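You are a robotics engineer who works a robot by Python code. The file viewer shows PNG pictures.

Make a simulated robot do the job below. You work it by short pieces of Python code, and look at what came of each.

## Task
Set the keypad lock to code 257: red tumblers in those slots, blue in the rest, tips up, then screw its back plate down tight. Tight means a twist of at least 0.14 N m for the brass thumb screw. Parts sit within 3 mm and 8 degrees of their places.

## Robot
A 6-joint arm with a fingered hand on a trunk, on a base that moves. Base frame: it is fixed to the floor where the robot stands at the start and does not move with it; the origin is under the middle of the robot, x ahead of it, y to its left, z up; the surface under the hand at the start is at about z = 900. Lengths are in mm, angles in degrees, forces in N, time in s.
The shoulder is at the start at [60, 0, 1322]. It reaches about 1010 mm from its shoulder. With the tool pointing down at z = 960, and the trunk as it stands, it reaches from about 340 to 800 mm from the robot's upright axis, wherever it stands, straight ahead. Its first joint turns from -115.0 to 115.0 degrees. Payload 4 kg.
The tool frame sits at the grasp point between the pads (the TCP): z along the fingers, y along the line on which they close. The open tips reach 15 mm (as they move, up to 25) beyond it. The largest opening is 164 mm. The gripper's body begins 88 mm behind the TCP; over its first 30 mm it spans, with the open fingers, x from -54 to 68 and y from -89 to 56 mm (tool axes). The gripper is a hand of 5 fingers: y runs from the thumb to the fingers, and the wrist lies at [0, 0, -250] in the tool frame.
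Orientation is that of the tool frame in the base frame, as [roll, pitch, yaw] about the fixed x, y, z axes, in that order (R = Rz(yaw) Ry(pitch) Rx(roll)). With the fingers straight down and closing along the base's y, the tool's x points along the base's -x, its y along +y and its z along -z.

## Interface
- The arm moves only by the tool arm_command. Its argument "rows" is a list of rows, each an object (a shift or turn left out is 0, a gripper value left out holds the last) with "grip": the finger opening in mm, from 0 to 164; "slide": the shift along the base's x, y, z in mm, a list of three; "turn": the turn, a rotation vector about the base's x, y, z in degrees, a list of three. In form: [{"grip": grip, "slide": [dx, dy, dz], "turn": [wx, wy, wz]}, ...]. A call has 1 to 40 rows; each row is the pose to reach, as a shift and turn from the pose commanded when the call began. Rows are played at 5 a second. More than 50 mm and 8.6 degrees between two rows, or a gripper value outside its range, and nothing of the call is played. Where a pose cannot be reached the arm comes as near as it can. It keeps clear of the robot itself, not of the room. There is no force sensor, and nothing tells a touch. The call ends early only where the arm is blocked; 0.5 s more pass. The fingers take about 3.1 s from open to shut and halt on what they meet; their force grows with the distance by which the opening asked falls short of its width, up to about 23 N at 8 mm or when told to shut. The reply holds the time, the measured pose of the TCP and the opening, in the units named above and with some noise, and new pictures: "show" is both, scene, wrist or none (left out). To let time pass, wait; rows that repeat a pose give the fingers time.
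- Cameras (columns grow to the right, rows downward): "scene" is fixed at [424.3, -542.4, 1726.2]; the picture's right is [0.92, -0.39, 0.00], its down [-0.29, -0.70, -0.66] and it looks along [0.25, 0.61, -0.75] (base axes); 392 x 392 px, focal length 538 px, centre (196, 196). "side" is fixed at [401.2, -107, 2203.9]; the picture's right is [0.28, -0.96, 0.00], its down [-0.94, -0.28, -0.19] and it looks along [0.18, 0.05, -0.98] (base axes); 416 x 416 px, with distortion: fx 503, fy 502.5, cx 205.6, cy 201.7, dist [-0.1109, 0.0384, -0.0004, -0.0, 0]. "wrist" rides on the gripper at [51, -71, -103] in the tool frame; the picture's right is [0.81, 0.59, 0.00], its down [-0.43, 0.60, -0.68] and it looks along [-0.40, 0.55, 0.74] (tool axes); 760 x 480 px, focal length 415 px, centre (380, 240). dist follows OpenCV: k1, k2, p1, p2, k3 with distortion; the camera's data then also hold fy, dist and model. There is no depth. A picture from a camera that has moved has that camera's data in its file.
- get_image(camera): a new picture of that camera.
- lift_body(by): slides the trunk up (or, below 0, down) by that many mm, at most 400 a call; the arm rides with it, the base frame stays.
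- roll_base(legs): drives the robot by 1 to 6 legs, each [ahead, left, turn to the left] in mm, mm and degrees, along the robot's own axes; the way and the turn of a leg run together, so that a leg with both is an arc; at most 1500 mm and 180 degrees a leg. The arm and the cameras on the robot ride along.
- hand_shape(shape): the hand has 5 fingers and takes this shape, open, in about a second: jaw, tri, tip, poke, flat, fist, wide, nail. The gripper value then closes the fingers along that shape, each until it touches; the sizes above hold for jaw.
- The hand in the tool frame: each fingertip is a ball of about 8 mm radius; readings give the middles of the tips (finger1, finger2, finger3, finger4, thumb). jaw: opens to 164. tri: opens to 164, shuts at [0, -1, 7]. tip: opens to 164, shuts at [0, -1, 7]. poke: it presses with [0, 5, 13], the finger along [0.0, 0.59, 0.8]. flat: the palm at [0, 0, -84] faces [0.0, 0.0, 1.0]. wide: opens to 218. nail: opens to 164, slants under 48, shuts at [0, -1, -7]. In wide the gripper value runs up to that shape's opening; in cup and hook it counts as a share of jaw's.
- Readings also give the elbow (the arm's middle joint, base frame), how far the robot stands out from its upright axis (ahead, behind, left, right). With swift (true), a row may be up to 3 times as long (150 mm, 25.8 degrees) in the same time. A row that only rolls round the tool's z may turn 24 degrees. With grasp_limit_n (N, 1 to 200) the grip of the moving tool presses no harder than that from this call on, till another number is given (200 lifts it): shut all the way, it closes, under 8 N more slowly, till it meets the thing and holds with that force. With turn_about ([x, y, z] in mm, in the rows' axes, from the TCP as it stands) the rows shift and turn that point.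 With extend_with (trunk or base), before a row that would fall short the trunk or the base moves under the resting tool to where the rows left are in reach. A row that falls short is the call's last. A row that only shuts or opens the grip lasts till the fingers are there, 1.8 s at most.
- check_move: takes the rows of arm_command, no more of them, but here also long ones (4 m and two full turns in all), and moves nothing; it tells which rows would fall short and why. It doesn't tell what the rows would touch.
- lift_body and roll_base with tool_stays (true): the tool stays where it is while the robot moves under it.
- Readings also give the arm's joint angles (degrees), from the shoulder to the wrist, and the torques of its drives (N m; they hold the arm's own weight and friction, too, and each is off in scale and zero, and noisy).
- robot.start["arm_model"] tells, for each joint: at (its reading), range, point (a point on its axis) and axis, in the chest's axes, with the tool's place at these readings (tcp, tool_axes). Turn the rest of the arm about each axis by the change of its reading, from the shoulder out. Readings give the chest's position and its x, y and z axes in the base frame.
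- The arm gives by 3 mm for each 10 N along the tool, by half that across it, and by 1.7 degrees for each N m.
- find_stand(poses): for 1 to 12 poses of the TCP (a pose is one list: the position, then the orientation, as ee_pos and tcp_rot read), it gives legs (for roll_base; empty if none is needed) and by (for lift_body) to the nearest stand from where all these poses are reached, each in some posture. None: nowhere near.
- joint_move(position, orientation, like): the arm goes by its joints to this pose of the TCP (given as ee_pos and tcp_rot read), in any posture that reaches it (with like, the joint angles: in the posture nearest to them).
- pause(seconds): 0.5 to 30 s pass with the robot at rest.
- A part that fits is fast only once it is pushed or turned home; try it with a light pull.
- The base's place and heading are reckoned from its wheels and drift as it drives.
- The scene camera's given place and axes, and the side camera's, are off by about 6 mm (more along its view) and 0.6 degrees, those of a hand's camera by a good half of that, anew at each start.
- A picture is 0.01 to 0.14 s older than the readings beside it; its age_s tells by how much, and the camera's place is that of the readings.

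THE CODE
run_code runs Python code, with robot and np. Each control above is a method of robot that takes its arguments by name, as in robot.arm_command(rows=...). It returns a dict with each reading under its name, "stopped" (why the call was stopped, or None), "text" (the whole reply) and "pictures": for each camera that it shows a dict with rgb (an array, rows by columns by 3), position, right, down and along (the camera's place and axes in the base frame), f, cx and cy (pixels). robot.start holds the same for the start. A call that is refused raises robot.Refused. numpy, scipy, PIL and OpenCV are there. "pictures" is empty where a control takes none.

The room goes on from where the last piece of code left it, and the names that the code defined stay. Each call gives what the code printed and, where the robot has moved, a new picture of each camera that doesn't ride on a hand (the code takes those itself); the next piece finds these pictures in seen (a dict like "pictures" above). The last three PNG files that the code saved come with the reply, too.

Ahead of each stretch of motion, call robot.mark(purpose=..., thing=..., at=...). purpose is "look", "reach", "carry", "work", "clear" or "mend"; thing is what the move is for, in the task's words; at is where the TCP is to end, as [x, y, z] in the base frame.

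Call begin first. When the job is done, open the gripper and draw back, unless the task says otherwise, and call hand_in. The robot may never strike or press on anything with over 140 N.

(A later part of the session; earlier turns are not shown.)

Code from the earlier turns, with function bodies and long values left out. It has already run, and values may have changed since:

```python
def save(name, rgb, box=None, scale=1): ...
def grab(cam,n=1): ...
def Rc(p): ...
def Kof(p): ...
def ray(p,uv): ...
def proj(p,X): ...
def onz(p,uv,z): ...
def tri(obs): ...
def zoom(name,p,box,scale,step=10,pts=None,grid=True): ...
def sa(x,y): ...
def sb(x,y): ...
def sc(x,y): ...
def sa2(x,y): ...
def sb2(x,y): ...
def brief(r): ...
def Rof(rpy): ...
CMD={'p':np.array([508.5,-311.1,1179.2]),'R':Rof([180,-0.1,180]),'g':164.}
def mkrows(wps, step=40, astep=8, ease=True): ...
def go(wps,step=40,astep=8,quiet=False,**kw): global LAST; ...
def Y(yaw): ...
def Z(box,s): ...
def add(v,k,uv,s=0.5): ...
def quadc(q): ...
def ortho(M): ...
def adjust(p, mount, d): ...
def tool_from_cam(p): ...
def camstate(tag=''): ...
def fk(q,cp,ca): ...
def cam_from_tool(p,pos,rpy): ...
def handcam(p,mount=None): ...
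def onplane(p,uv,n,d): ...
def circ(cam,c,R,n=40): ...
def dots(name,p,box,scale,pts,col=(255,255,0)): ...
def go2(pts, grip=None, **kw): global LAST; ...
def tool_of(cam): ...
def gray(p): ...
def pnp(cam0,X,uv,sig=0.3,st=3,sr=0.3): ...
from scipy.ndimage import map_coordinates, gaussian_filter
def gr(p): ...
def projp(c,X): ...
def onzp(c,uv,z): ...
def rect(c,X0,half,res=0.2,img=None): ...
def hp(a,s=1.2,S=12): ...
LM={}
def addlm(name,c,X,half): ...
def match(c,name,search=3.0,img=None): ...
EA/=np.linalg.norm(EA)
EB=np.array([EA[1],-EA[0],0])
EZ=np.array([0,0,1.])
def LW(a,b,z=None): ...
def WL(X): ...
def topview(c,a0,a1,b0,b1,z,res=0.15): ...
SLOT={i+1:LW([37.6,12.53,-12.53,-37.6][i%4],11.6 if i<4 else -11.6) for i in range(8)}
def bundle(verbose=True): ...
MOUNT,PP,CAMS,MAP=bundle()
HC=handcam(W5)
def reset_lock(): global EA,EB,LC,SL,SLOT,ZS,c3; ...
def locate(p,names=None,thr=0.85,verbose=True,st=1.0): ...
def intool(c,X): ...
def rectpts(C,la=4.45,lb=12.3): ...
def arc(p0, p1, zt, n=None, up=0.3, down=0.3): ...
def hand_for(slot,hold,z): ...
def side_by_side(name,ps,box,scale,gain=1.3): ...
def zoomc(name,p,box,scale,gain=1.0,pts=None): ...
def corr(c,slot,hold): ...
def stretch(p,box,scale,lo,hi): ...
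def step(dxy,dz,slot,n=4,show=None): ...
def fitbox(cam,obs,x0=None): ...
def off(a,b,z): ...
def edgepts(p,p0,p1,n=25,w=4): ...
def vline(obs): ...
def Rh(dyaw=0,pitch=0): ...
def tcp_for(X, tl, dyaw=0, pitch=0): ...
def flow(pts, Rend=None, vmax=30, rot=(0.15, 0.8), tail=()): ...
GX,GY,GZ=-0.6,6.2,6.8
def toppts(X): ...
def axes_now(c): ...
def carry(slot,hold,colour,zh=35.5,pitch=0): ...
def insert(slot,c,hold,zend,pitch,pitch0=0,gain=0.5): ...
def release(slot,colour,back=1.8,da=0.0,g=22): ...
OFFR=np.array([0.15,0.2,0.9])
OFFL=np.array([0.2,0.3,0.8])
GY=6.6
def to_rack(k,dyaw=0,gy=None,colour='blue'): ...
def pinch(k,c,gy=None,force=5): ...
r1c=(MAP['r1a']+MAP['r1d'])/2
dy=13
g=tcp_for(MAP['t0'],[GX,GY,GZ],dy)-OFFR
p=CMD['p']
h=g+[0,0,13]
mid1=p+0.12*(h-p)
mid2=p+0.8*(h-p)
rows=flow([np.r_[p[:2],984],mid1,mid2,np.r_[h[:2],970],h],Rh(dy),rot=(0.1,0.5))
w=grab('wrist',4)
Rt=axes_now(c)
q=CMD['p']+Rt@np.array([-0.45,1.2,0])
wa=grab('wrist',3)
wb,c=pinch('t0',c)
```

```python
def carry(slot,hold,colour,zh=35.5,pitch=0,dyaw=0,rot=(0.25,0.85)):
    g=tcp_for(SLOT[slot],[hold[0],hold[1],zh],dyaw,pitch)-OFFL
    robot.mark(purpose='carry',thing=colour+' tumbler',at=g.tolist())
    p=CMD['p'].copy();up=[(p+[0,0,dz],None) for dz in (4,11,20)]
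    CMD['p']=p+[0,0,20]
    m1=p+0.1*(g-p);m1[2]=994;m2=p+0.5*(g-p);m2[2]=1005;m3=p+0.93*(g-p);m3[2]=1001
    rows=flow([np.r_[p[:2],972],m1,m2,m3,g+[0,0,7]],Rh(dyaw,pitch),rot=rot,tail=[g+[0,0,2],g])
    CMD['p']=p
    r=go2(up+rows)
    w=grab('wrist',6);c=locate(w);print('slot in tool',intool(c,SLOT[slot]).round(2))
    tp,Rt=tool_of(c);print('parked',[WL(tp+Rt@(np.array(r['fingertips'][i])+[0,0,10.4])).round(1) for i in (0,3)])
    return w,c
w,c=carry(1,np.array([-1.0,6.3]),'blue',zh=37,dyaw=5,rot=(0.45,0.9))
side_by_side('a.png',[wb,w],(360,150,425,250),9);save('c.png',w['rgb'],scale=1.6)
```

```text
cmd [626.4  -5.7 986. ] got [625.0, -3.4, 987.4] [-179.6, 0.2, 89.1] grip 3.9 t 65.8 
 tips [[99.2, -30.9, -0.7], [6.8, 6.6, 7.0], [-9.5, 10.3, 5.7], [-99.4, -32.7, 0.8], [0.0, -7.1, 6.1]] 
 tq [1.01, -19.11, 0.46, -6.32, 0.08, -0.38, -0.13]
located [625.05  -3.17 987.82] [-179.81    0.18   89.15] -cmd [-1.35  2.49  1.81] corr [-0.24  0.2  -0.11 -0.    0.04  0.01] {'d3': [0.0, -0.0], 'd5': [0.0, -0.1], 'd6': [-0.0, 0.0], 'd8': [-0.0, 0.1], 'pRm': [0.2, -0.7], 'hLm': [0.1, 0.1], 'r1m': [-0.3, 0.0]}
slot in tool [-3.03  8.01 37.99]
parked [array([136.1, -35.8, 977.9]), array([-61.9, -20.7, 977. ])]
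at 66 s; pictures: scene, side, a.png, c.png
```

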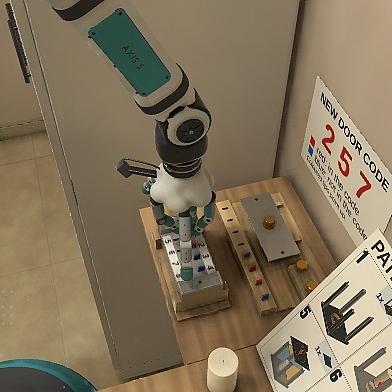

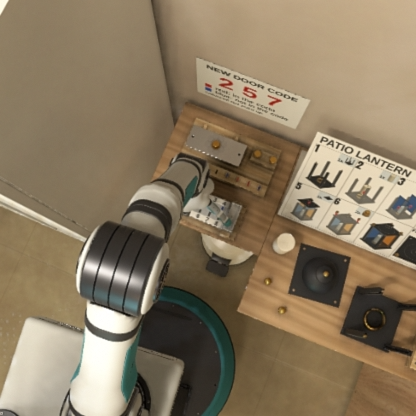

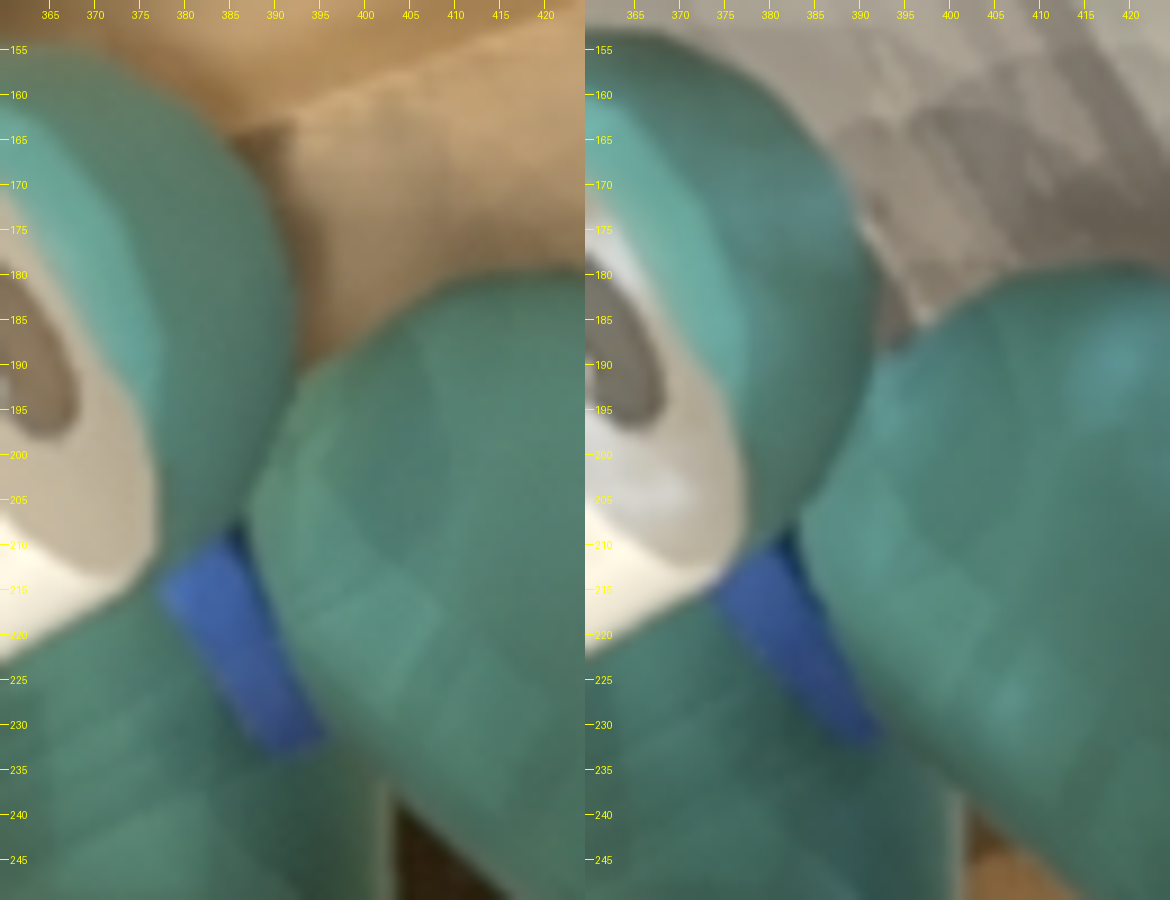

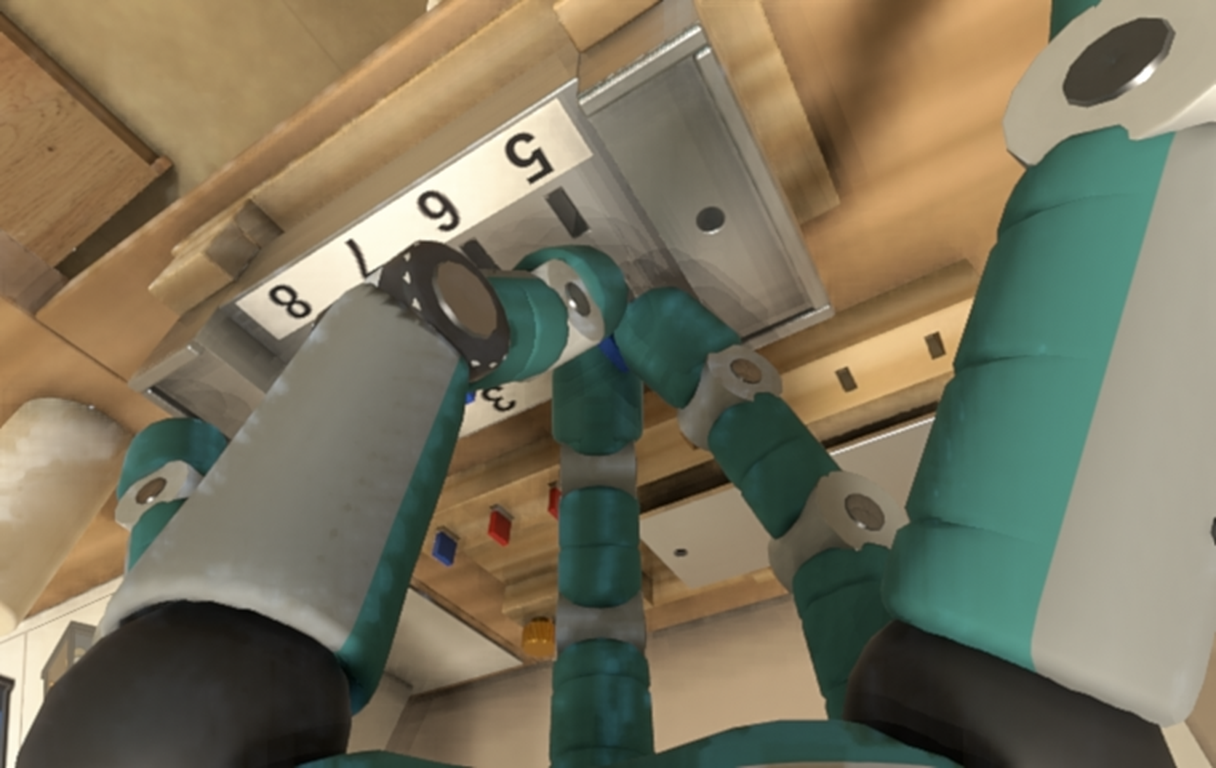

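```python
w=grab('wrist',24);c=locate(w)
def tool_xy(uv,z): return onz(HC,np.array(uv,float)-PP,z)
a=np.clip((w['rgb'].astype(float)-10)/(140-10),0,1)*255
im=zoom(None,a.astype(np.uint8),(365,170,410,240),16,step=5);im.save('a.png')
for uv in [(372.5,215),(380.5,210),(392.8,231.3),(387,233)]: print(tool_xy(uv,7).round(1))
for xc in (-0.7,-1.5,-2.5,-3.5): print(xc,(proj(HC,[[xc+1.5,y,32.6] for y in (6,8,10,12)])+PP).round(1).tolist())
print(projp(c,rectpts(SLOT[1])).round(1))
```

```text
located [625.05  -3.17 987.82] [-179.81    0.18   89.15] -cmd [-1.35  2.49  1.81] corr [-0.24  0.2  -0.11 -0.    0.04  0.01] {'d3': [0.0, -0.0], 'd5': [0.0, -0.1], 'd6': [-0.0, 0.0], 'd8': [-0.0, 0.1], 'pRm': [0.1, -0.7], 'hLm': [0.1, 0.1], 'r1m': [-0.3, 0.0]}
[-3.6  0.6  7. ]
[-0.1  0.4  7. ]
[-2.2 10.6  7. ]
[-4.3 10.1  7. ]
-0.7 [[391.0, 176.9], [393.9, 180.4], [396.8, 183.9], [399.7, 187.3]]
-1.5 [[389.3, 177.9], [392.2, 181.4], [395.2, 184.9], [398.0, 188.3]]
-2.5 [[387.2, 179.2], [390.1, 182.7], [393.1, 186.1], [395.9, 189.5]]
-3.5 [[385.1, 180.5], [388.1, 183.9], [391.0, 187.3], [393.9, 190.7]]
[[373.1 168.7]
 [382.7 163.7]
 [398.1 186. ]
 [388.7 190.5]]
at 66 s; pictures: a.png
```

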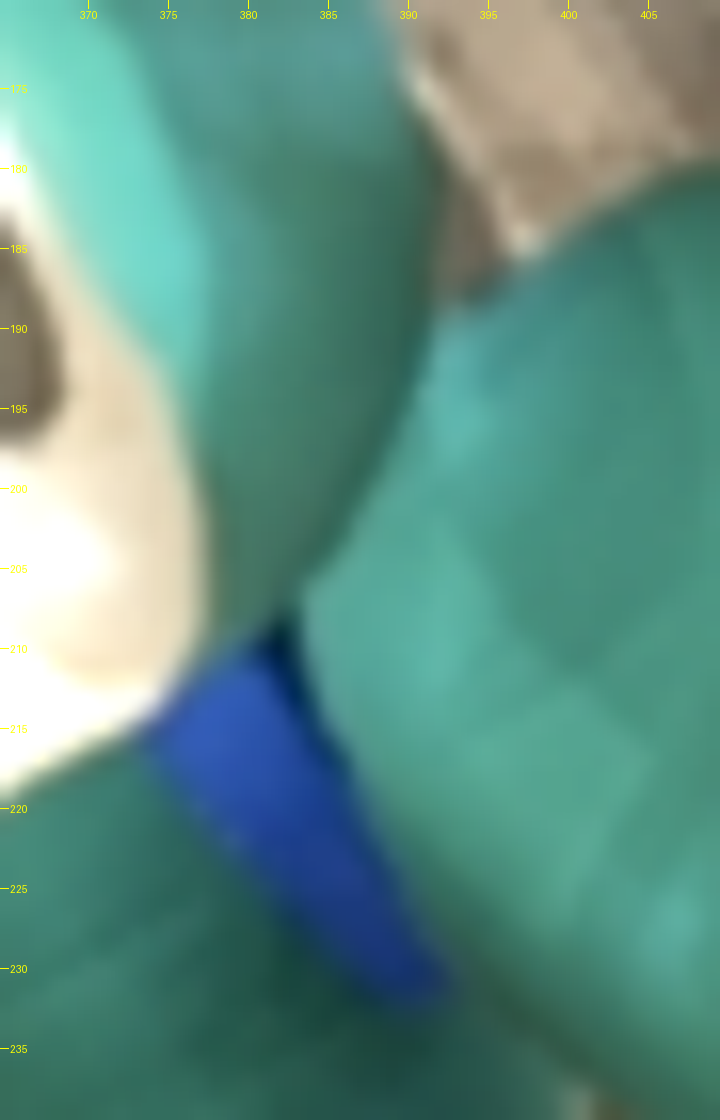

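```python
q=tcp_for(SLOT[1],[-1.7,5.5,35.0],9,0)-np.array([-1.0,1.1,1.5])
r=go2([(q+[0,0,1],Rh(8)),(q,Rh(9))])
w1=grab('wrist',24);c=locate(w1);print('slot in tool',intool(c,SLOT[1]).round(2))
a=np.clip((w1['rgb'].astype(float)-10)/(140-10),0,1)*255
im=zoom(None,a.astype(np.uint8),(365,160,410,240),14,step=5,pts=projp(c,rectpts(SLOT[1])));im.save('a.png')
```

```text
cmd [628.3  -6.2 983.3] got [626.8, -3.2, 983.8] [-180.0, 0.1, 92.9] grip 3.9 t 66.7 
 tips [[99.2, -30.9, -0.7], [6.8, 6.6, 7.0], [-9.5, 10.3, 5.7], [-99.4, -32.7, 0.8], [0.0, -7.1, 6.1]] 
 tq [0.66, -20.19, 0.39, -6.0, 0.1, -0.34, -0.18]
located [627.76  -3.85 984.47] [1.7984e+02 1.5000e-01 9.2870e+01] -cmd [-0.54  2.31  1.16] corr [-0.81 -0.72 -0.66 -0.    0.03 -0.02] {'d5': [0.0, -0.1], 'd6': [-0.0, -0.0], 'd7': [0.0, -0.0], 'd8': [-0.0, 0.1], 'pRm': [0.0, -0.5], 'hLm': [-0.1, 0.2], 'r1m': [-0.2, 0.2]}
slot in tool [-2.76  4.89 34.68]
at 67 s; pictures: scene, side, a.png
```

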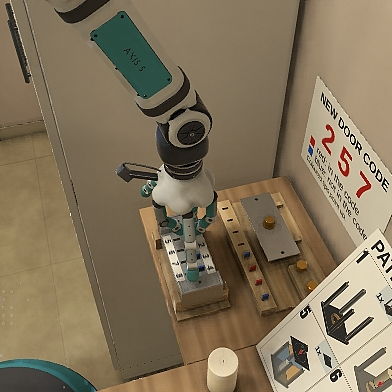

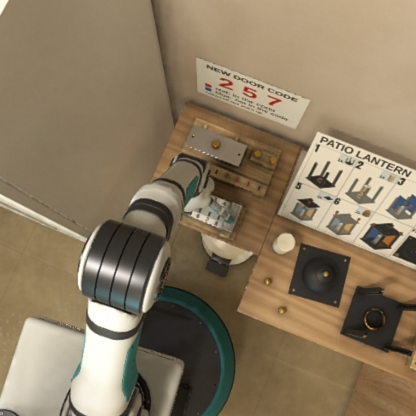

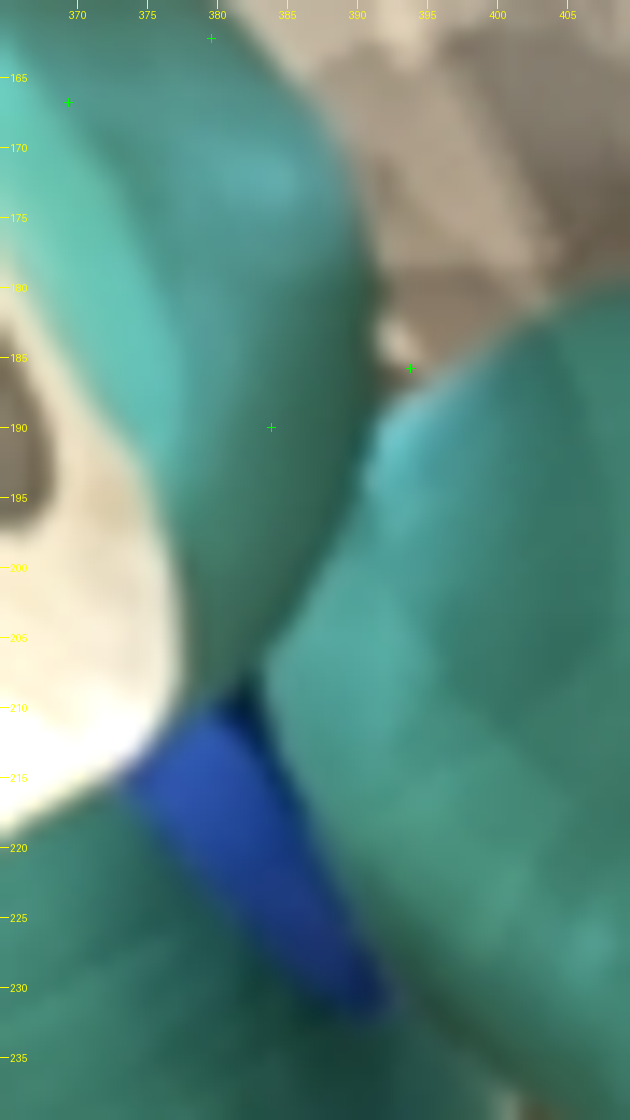

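```python
q=CMD['p']+0.3*EB*-1
r=go2([(q+[0,0,-2],None),(q+[0,0,-4.5],None),(q+[0,0,-7],None),(q+[0,0,-8.8],None)])
w2=grab('wrist',4);c=locate(w2);print('slot in tool',intool(c,SLOT[1]).round(2))
side_by_side('a.png',[w1,w2],(360,150,425,250),9)
```

```text
cmd [628.   -6.1 974.5] got [625.4, -5.4, 975.3] [180.0, 0.0, 92.9] grip 4.0 t 67.9 
 tips [[99.9, -32.6, 0.0], [6.7, 7.7, 6.2], [-9.9, 9.2, 5.6], [-99.4, -32.7, 0.8], [0.0, -7.1, 6.1]] 
 tq [0.73, -19.99, 0.49, -5.41, 0.11, -0.38, -0.15]
located [626.52  -6.1  976.02] [1.7985e+02 1.7000e-01 9.2790e+01] -cmd [-1.48  0.03  1.5 ] corr [-0.66 -0.22  0.48 -0.01  0.04  0.01] {'d3': [-0.1, -0.1], 'd5': [0.0, -0.2], 'd6': [-0.0, 0.1], 'd7': [0.0, 0.0], 'd8': [-0.0, 0.1], 'pRm': [0.2, -0.7], 'hLm': [0.1, 0.2], 'r1m': [-0.1, 0.1]}
slot in tool [-0.57  6.28 26.22]
at 68 s; pictures: scene, side, a.png
```

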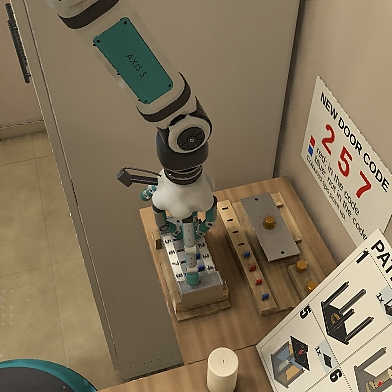

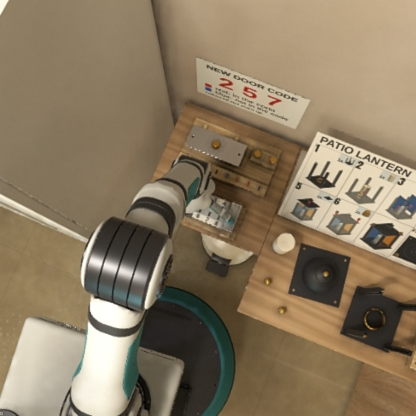

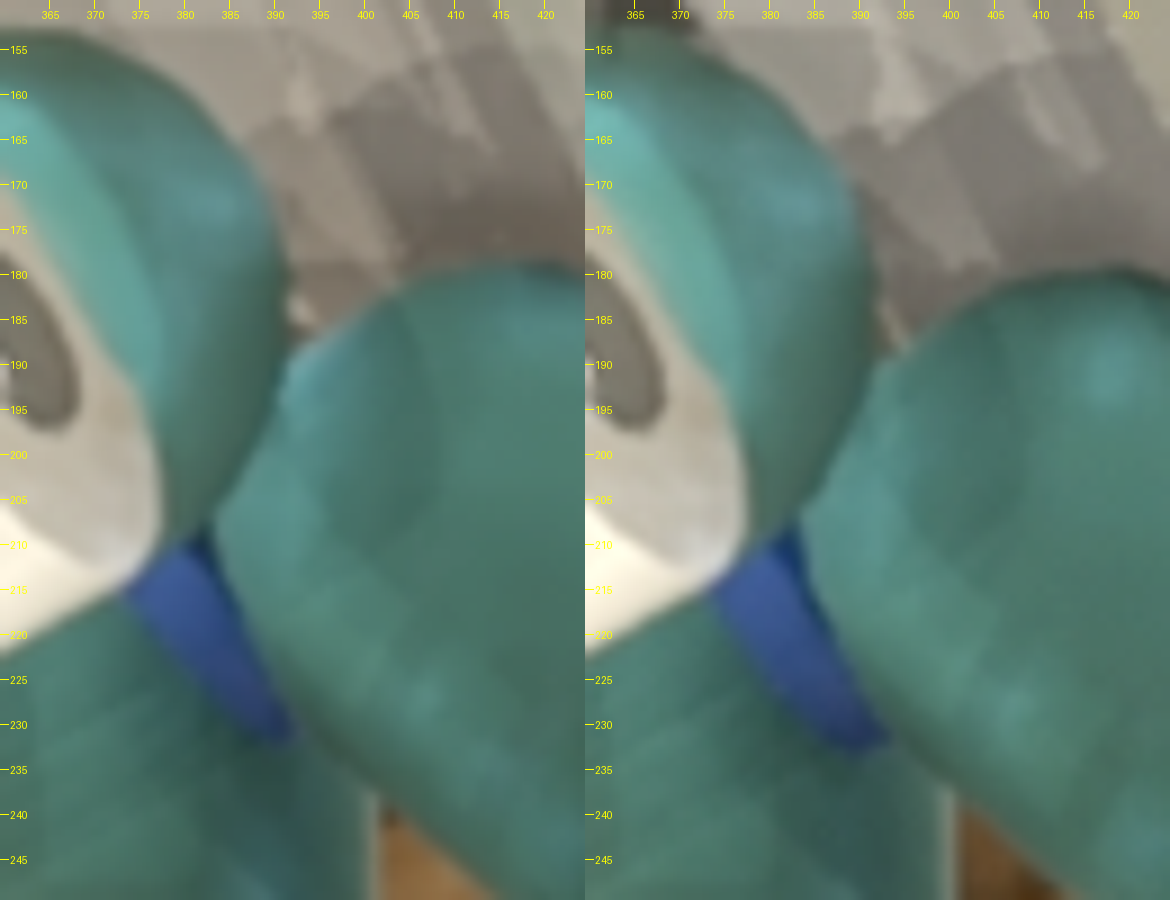

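```python
def release(slot,colour,back=1.8,da=0.0,g=22,R=None,dz=0):
    q=CMD['p']-back*EB+da*EA+dz*EZ
    robot.mark(purpose='clear',thing=colour+' tumbler',at=q.tolist())
    r=go2([(q,R,g),(q,None,g),(q,None,g),(q,None,g)])
    w=grab('wrist',3);c=locate(w)
    X=SLOT[slot].copy();X[2]=960.8
    zoomc('a.png',w,(335,140,445,245),9,1.2,pts=projp(c,np.vstack([toppts(X),rectpts(SLOT[slot])])))
    return w,c
w,c=release(1,'blue',back=1.2,da=0.4,g=21,R=Rh(3.5))
```

```text
cmd [626.8  -5.6 974.5] got [625.1, -4.9, 975.3] [-179.9, 0.2, 87.7] grip 21.8 t 69.2 
 tips [[107.4, -35.0, -6.6], [9.2, 14.2, 5.8], [-12.7, 16.7, 7.0], [-109.0, -35.9, -7.6], [1.3, -17.3, 5.8]] 
 tq [0.79, -20.17, 0.21, -5.91, 0.26, -0.46, -0.19]
located [625.96  -4.66 975.87] [179.95   0.23  87.57] -cmd [-0.88  0.95  1.35] corr [-0.99 -0.28  1.2  -0.01  0.01 -0.01] {'d3': [-0.1, 0.0], 'd4': [0.0, 0.1], 'd5': [-0.0, -0.1], 'pRm': [0.3, -0.4], 'hLm': [0.1, 0.3], 'r1m': [-0.1, 0.2]}
at 69 s; pictures: scene, side, a.png
```

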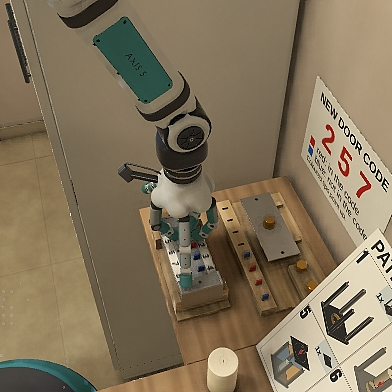

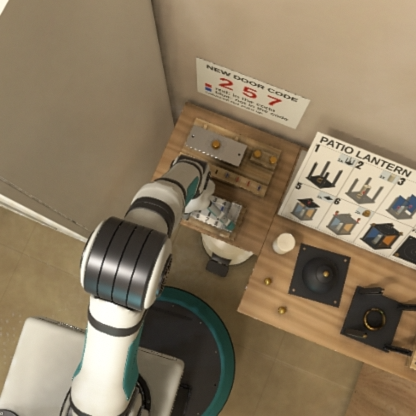

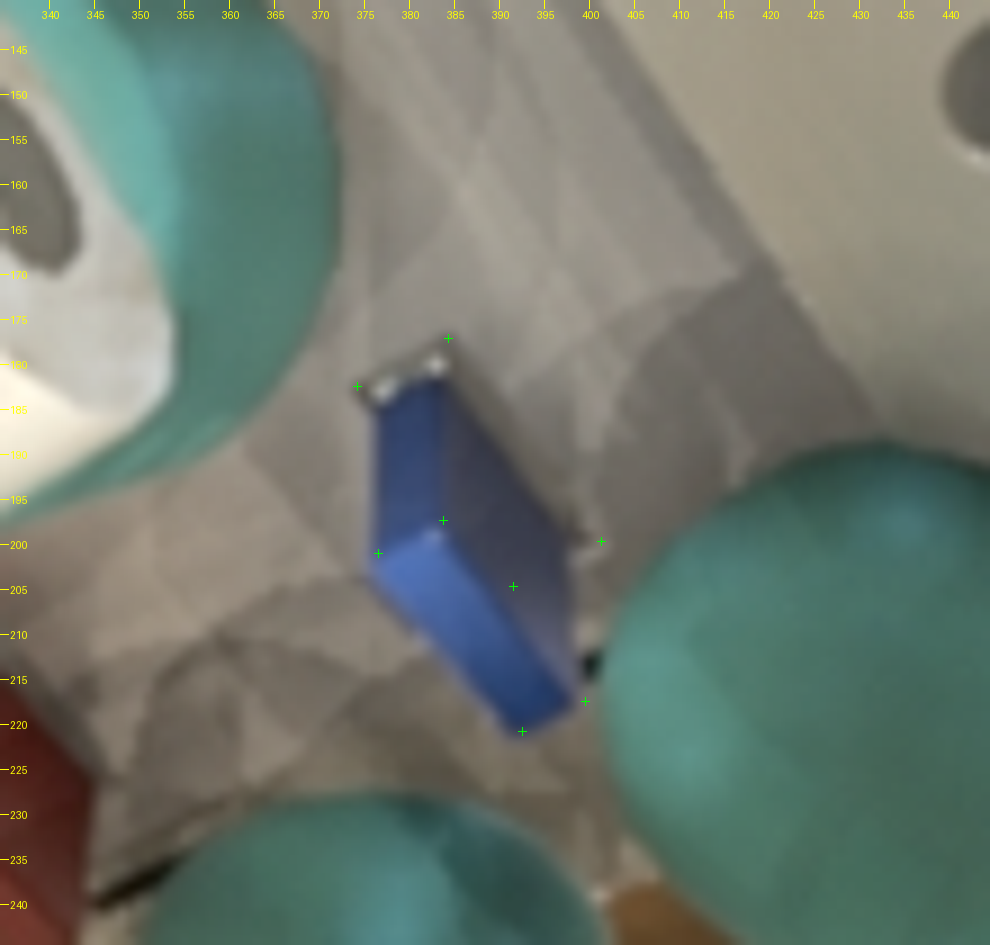

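```python
OFFR=np.array([-0.5,0.6,0.9]);OFFL=np.array([-0.3,0.9,1.0])
wa,c=to_rack('t5',colour='red')
zoomc('b.png',wa,(335,140,445,245),9,1.2,pts=projp(c,toppts(MAP['t5'])))
wb,c=pinch('t5',c)
side_by_side('a.png',[wa]+([wb] if wb else []),(360,150,425,250),9);save('c.png',wa['rgb'],scale=1.6)
```

```text
cmd [711.2 -97.  936.7] got [711.6, -95.1, 936.8] [-179.9, 0.0, 84.1] grip 21.8 t 71.9 
 tips [[112.4, -35.6, -11.3], [11.2, 14.0, 6.7], [-11.4, 15.4, 6.0], [-111.7, -35.8, -10.1], [1.3, -17.3, 5.8]] 
 tq [1.28, -23.84, 0.21, -6.91, 0.1, -0.45, -0.21]
no landmarks
t5 in tool [-1.62  5.65  6.38]
cmd [710.7 -97.5 936.9] got [708.7, -97.5, 936.9] [-180.0, 0.0, 84.1] grip 6.7 t 74.0 
 tips [[100.6, -33.5, -0.4], [7.6, 7.6, 6.2], [-9.2, 9.3, 6.1], [-101.1, -33.0, -0.9], [0.3, -4.7, 4.7]] 
 tq [1.11, -23.31, 0.4, -6.58, 0.1, -0.38, -0.23]
no landmarks
t5 rack slot in tool [-0.19  7.02  7.88]
at 74 s; pictures: scene, side, b.png, a.png, c.png
```

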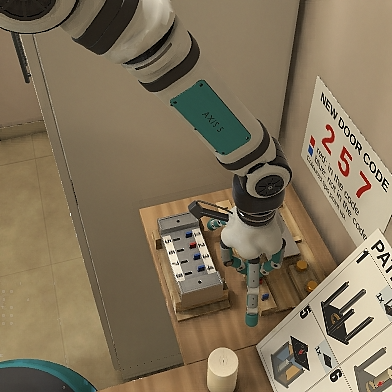

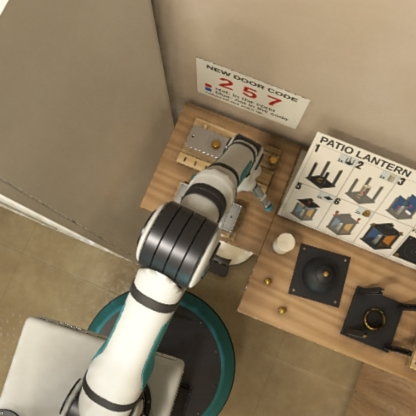

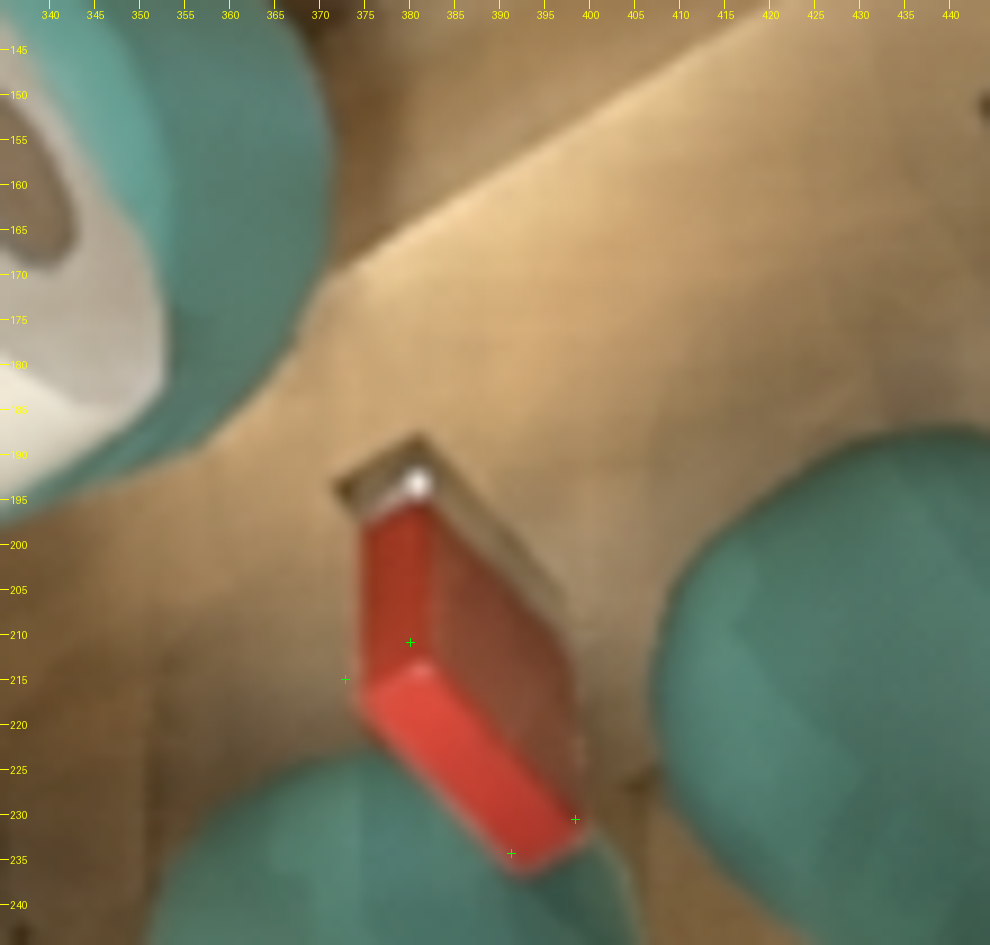

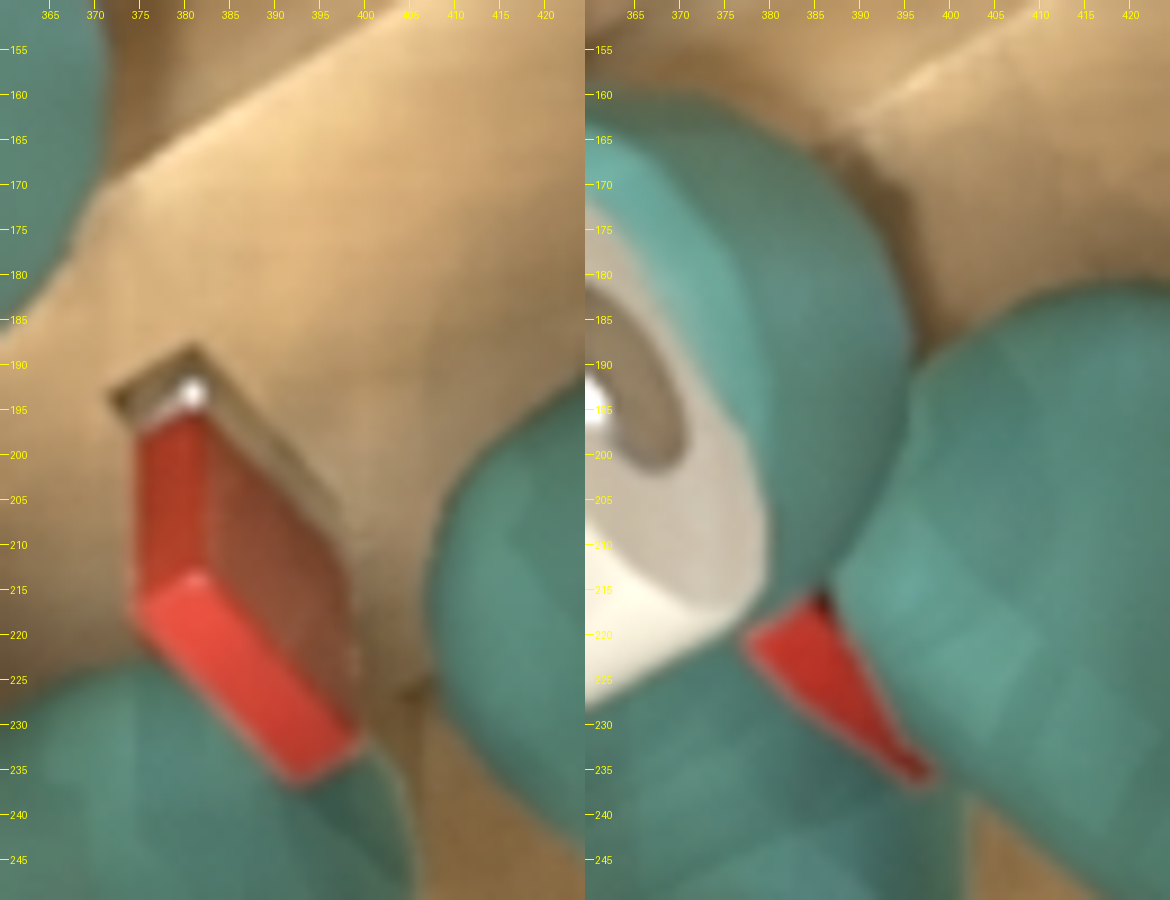

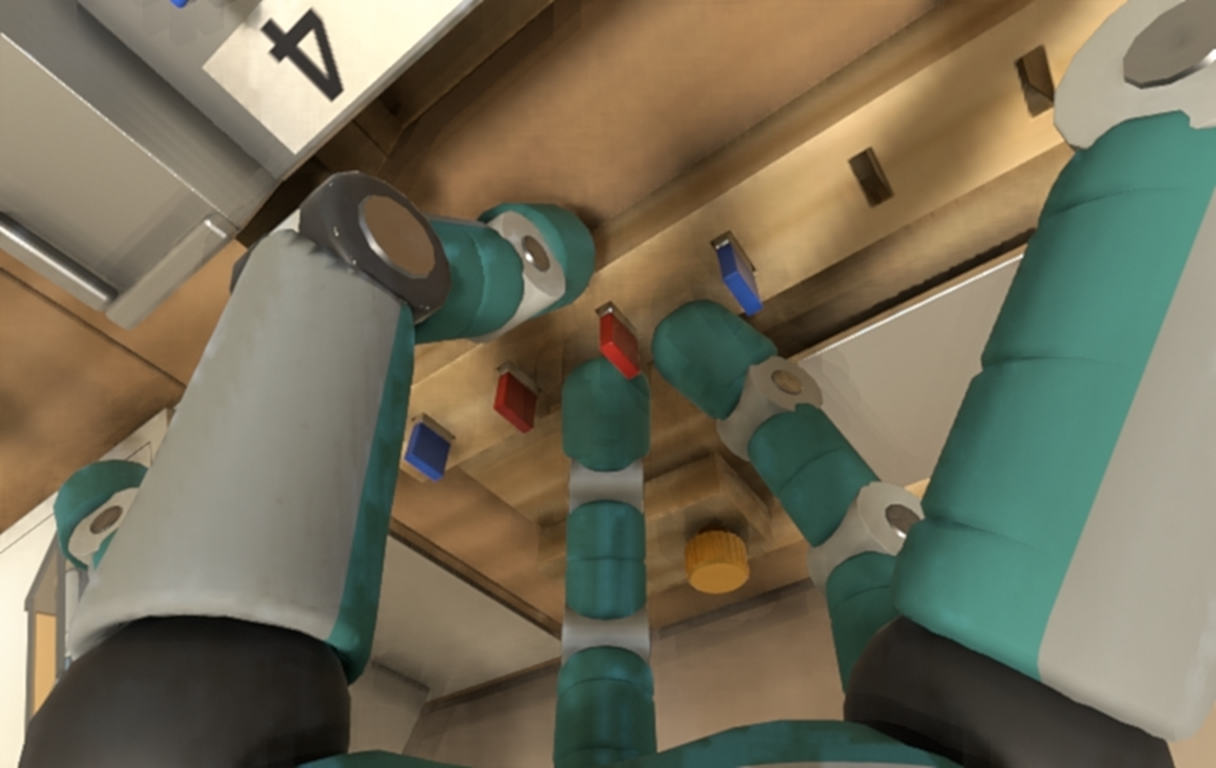

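```python
def synth(name,X,half=7.5):
    n=int(round((half+2)/0.2));g=np.arange(-n,n+1)*0.2;xx,yy=np.meshgrid(g,g)
    aa=xx*EA[0]+yy*EA[1];bb=xx*EB[0]+yy*EB[1]
    t=np.where((np.abs(aa)<2.2)&(np.abs(bb)<6.13),45.,150.);t=gaussian_filter(t,1.0)
    LM[name]=dict(X=np.array(X,float),half=half,T=hp(t)[10:-10,10:-10].copy())
RACK={i:LW(104.72-29.92*i,104.95-0.035*i,917.6) for i in range(8)}
del LM['r1m']
for i in (0,1,2,3,5): synth('k%d'%i,RACK[i])
cc=locate(wa);print('t5 in tool',intool(cc,MAP['t5']).round(2),projp(cc,toppts(MAP['t5'])).round(1).tolist())
cc=locate(wb);print('t5 in tool',intool(cc,MAP['t5']).round(2))
w,c=carry(5,np.array([-1.0,6.7]),'red',zh=36)
side_by_side('a.png',[wb,w],(360,150,425,250),9);save('c.png',w['rgb'],scale=1.6)
```

```text
located [711.35 -95.07 936.87] [-1.7996e+02  1.4000e-01  8.4140e+01] -cmd [ 0.68  2.39 -0.01] corr [-0.37  0.37 -0.31  0.01  0.01  0.  ] {'k2': [0.0, 0.1], 'k3': [-0.0, -0.2]}
t5 in tool [-1.96  6.07  6.06] [[372.8, 216.8], [380.0, 212.7], [398.4, 232.4], [391.3, 236.1]]
located [709.92 -96.38 937.97] [-179.99    0.18   84.18] -cmd [-0.75  1.07  1.09] corr [-0.29  0.27 -0.67  0.01  0.03  0.04] {'d4': [-0.0, 0.1], 'k3': [0.1, -1.3]}
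t5 in tool [-0.5   7.35  7.16]
cmd [603.6  -3.4 984.8] got [603.6, -2.5, 986.6] [-180.0, 0.0, 84.1] grip 6.3 t 77.1 
 tips [[92.8, -30.1, 2.6], [7.6, 7.6, 6.2], [-9.2, 9.3, 6.1], [-94.1, -31.0, 2.8], [0.3, -4.7, 4.7]] 
 tq [1.34, -18.61, 0.53, -5.74, 0.22, -0.46, -0.28]
located [603.53  -3.27 986.82] [-179.91    0.18   84.14] -cmd [-0.06  0.09  2.  ] corr [-0.    0.32 -0.74  0.01  0.01  0.03] {'d4': [0.1, 0.1], 'd5': [-0.0, -0.1], 'pRm': [0.3, -0.3], 'hLm': [-0.2, -0.0], 'k1': [-0.2, 0.2]}
slot in tool [-0.08  6.44 36.99]
parked [array([130.5, -47.9, 973.6]), array([-56.4, -49.2, 974. ])]
at 77 s; pictures: scene, side, a.png, c.png
```

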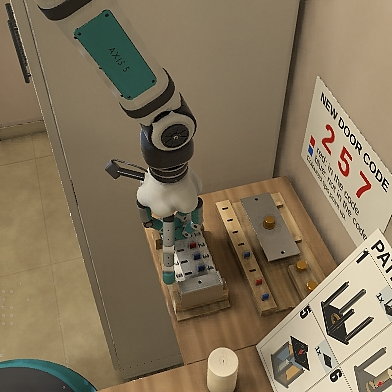

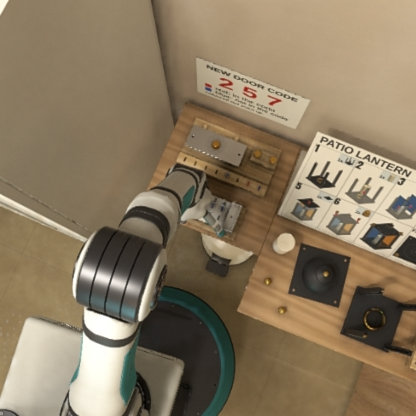

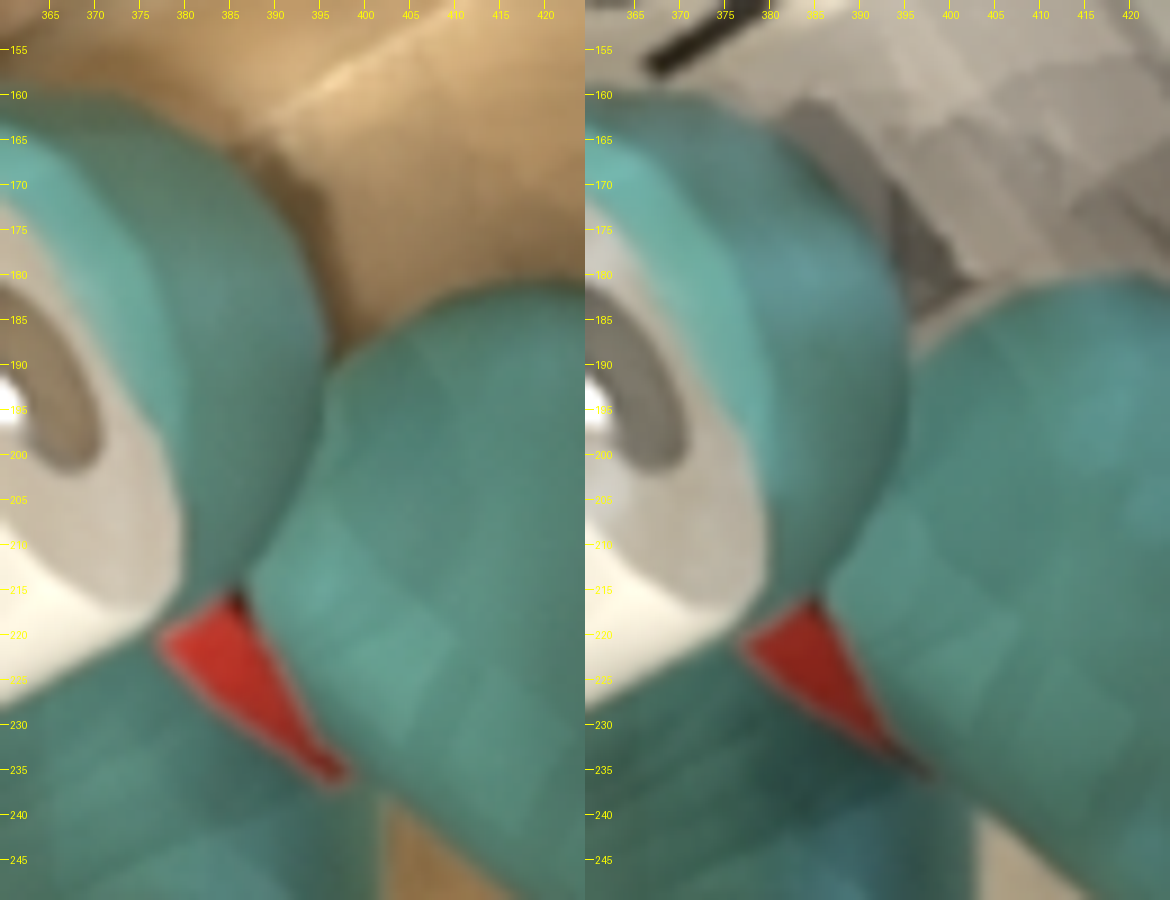

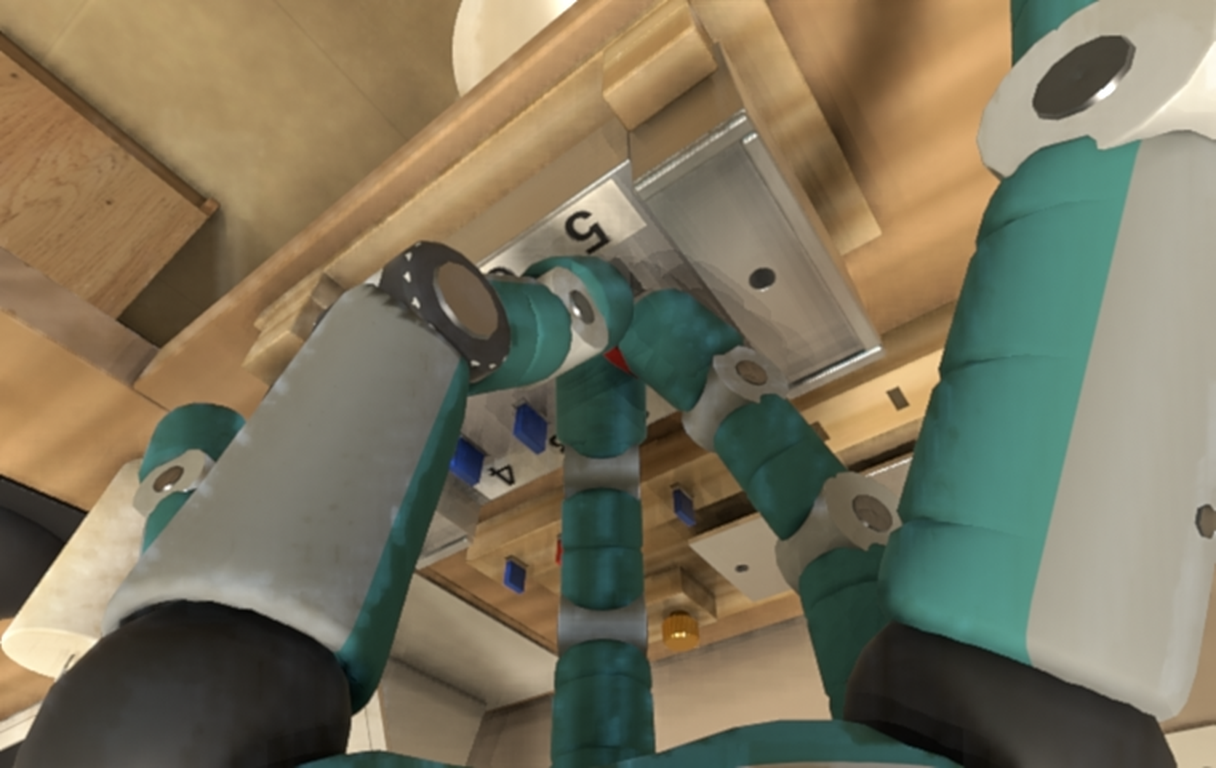

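```python
def align(slot,c,hold,z,yoff=0.4):
    tp,Rt=tool_of(c);e=intool(c,SLOT[slot])-np.r_[hold,z];o=tp-CMD['p']
    q=CMD['p']+Rt@e+np.array([0,0.7*(o[1]-yoff),0])
    r=go2([((q+CMD['p'])/2,None),(q,None)])
    w=grab('wrist',6);c=locate(w);e=intool(c,SLOT[slot]);print('slot in tool',e.round(2));return w,c,e
hold=np.array([-1.5,7.2]);w0=w
w1,c,e=align(5,c,hold,34.2)
ims=[w0,w1]
if abs(e[0]-hold[0])<0.7 and abs(e[1]-hold[1])<1.2:
    w2,c=insert(5,c,hold,25.0,-3.5);ims.append(w2)
side_by_side('a.png',ims,(365,150,415,250),8)
```

```text
cmd [603.   -2.1 982. ] got [601.6, -1.4, 982.4] [-179.9, 0.0, 84.1] grip 5.4 t 77.9 
 tips [[92.8, -30.1, 2.6], [7.6, 7.6, 6.2], [-9.2, 9.3, 6.1], [-94.1, -31.0, 2.8], [0.3, -4.7, 4.7]] 
 tq [1.15, -19.31, 0.33, -5.36, 0.15, -0.43, -0.16]
located [602.6   -2.2  983.45] [-179.95    0.25   84.19] -cmd [-0.37 -0.1   1.43] corr [-1.24 -0.04  0.19 -0.    0.01 -0.  ] {'d4': [-0.0, 0.1], 'd5': [-0.0, -0.1], 'pRm': [0.1, -0.5], 'hLm': [-0.0, 0.0], 'k1': [0.0, 0.3]}
slot in tool [-1.04  7.45 33.64]
cmd [602.9  -3.8 973.5] got [601.7, -2.3, 973.8] [180.0, -3.4, 84.1] grip 5.6 t 79.2 
 tips [[92.8, -30.1, 2.6], [7.6, 7.6, 6.2], [-9.2, 9.3, 6.1], [-94.1, -31.0, 2.8], [0.3, -4.7, 4.7]] 
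 tq [1.55, -19.39, 0.21, -5.28, 0.22, -0.27, -0.17]
located [601.64  -3.03 974.16] [179.85  -3.33  84.11] -cmd [-1.26  0.8   0.64] corr [-0.65 -0.42 -0.24 -0.01  0.02  0.  ] {'d4': [0.0, 0.1], 'pRm': [0.1, -0.3], 'hLm': [-0.1, -0.3], 'k1': [-0.1, 0.1]}
slot in tool [-1.66  8.23 24.31]
parked [array([131.2, -49.7, 966.5]), array([-55.3, -51. , 955.4])]
at 79 s; pictures: scene, side, a.png
```

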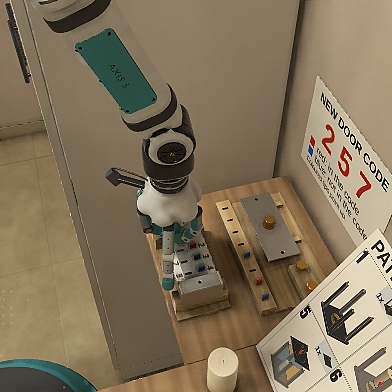

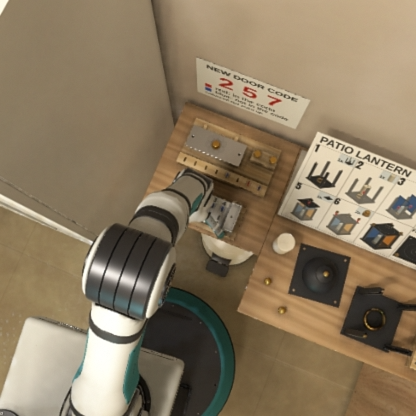

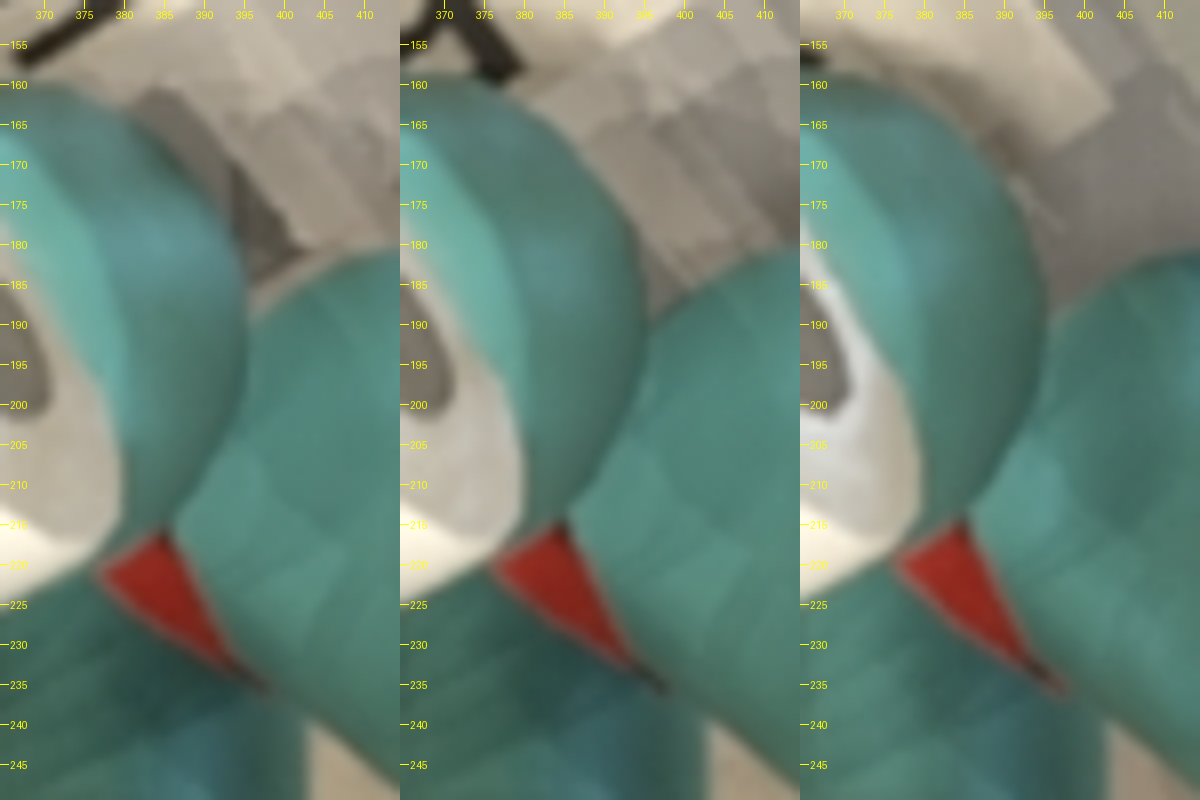

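```python
w,c=release(5,'red',back=0.8,da=-0.6,g=21)
```

```text
cmd [602.   -4.3 973.5] got [600.6, -3.6, 974.1] [180.0, -3.4, 84.1] grip 23.0 t 80.4 
 tips [[105.8, -34.3, -5.3], [10.7, 15.3, 5.7], [-13.3, 17.1, 5.4], [-104.8, -33.4, -5.4], [-0.7, -17.4, 5.8]] 
 tq [0.79, -19.29, 0.52, -5.27, 0.14, -0.4, -0.16]
located [600.79  -3.89 974.51] [179.91  -3.42  84.1 ] -cmd [-1.25  0.46  0.98] corr [ 0.71 -1.13  1.05 -0.03 -0.02  0.02] {'d4': [0.1, 0.1], 'd7': [-0.0, 0.0], 'pRm': [0.0, -0.3], 'hLm': [-0.2, -0.2], 'k1': [-0.1, 0.2], 'k3': [0.2, 0.2]}
at 80 s; pictures: scene, side, a.png
```

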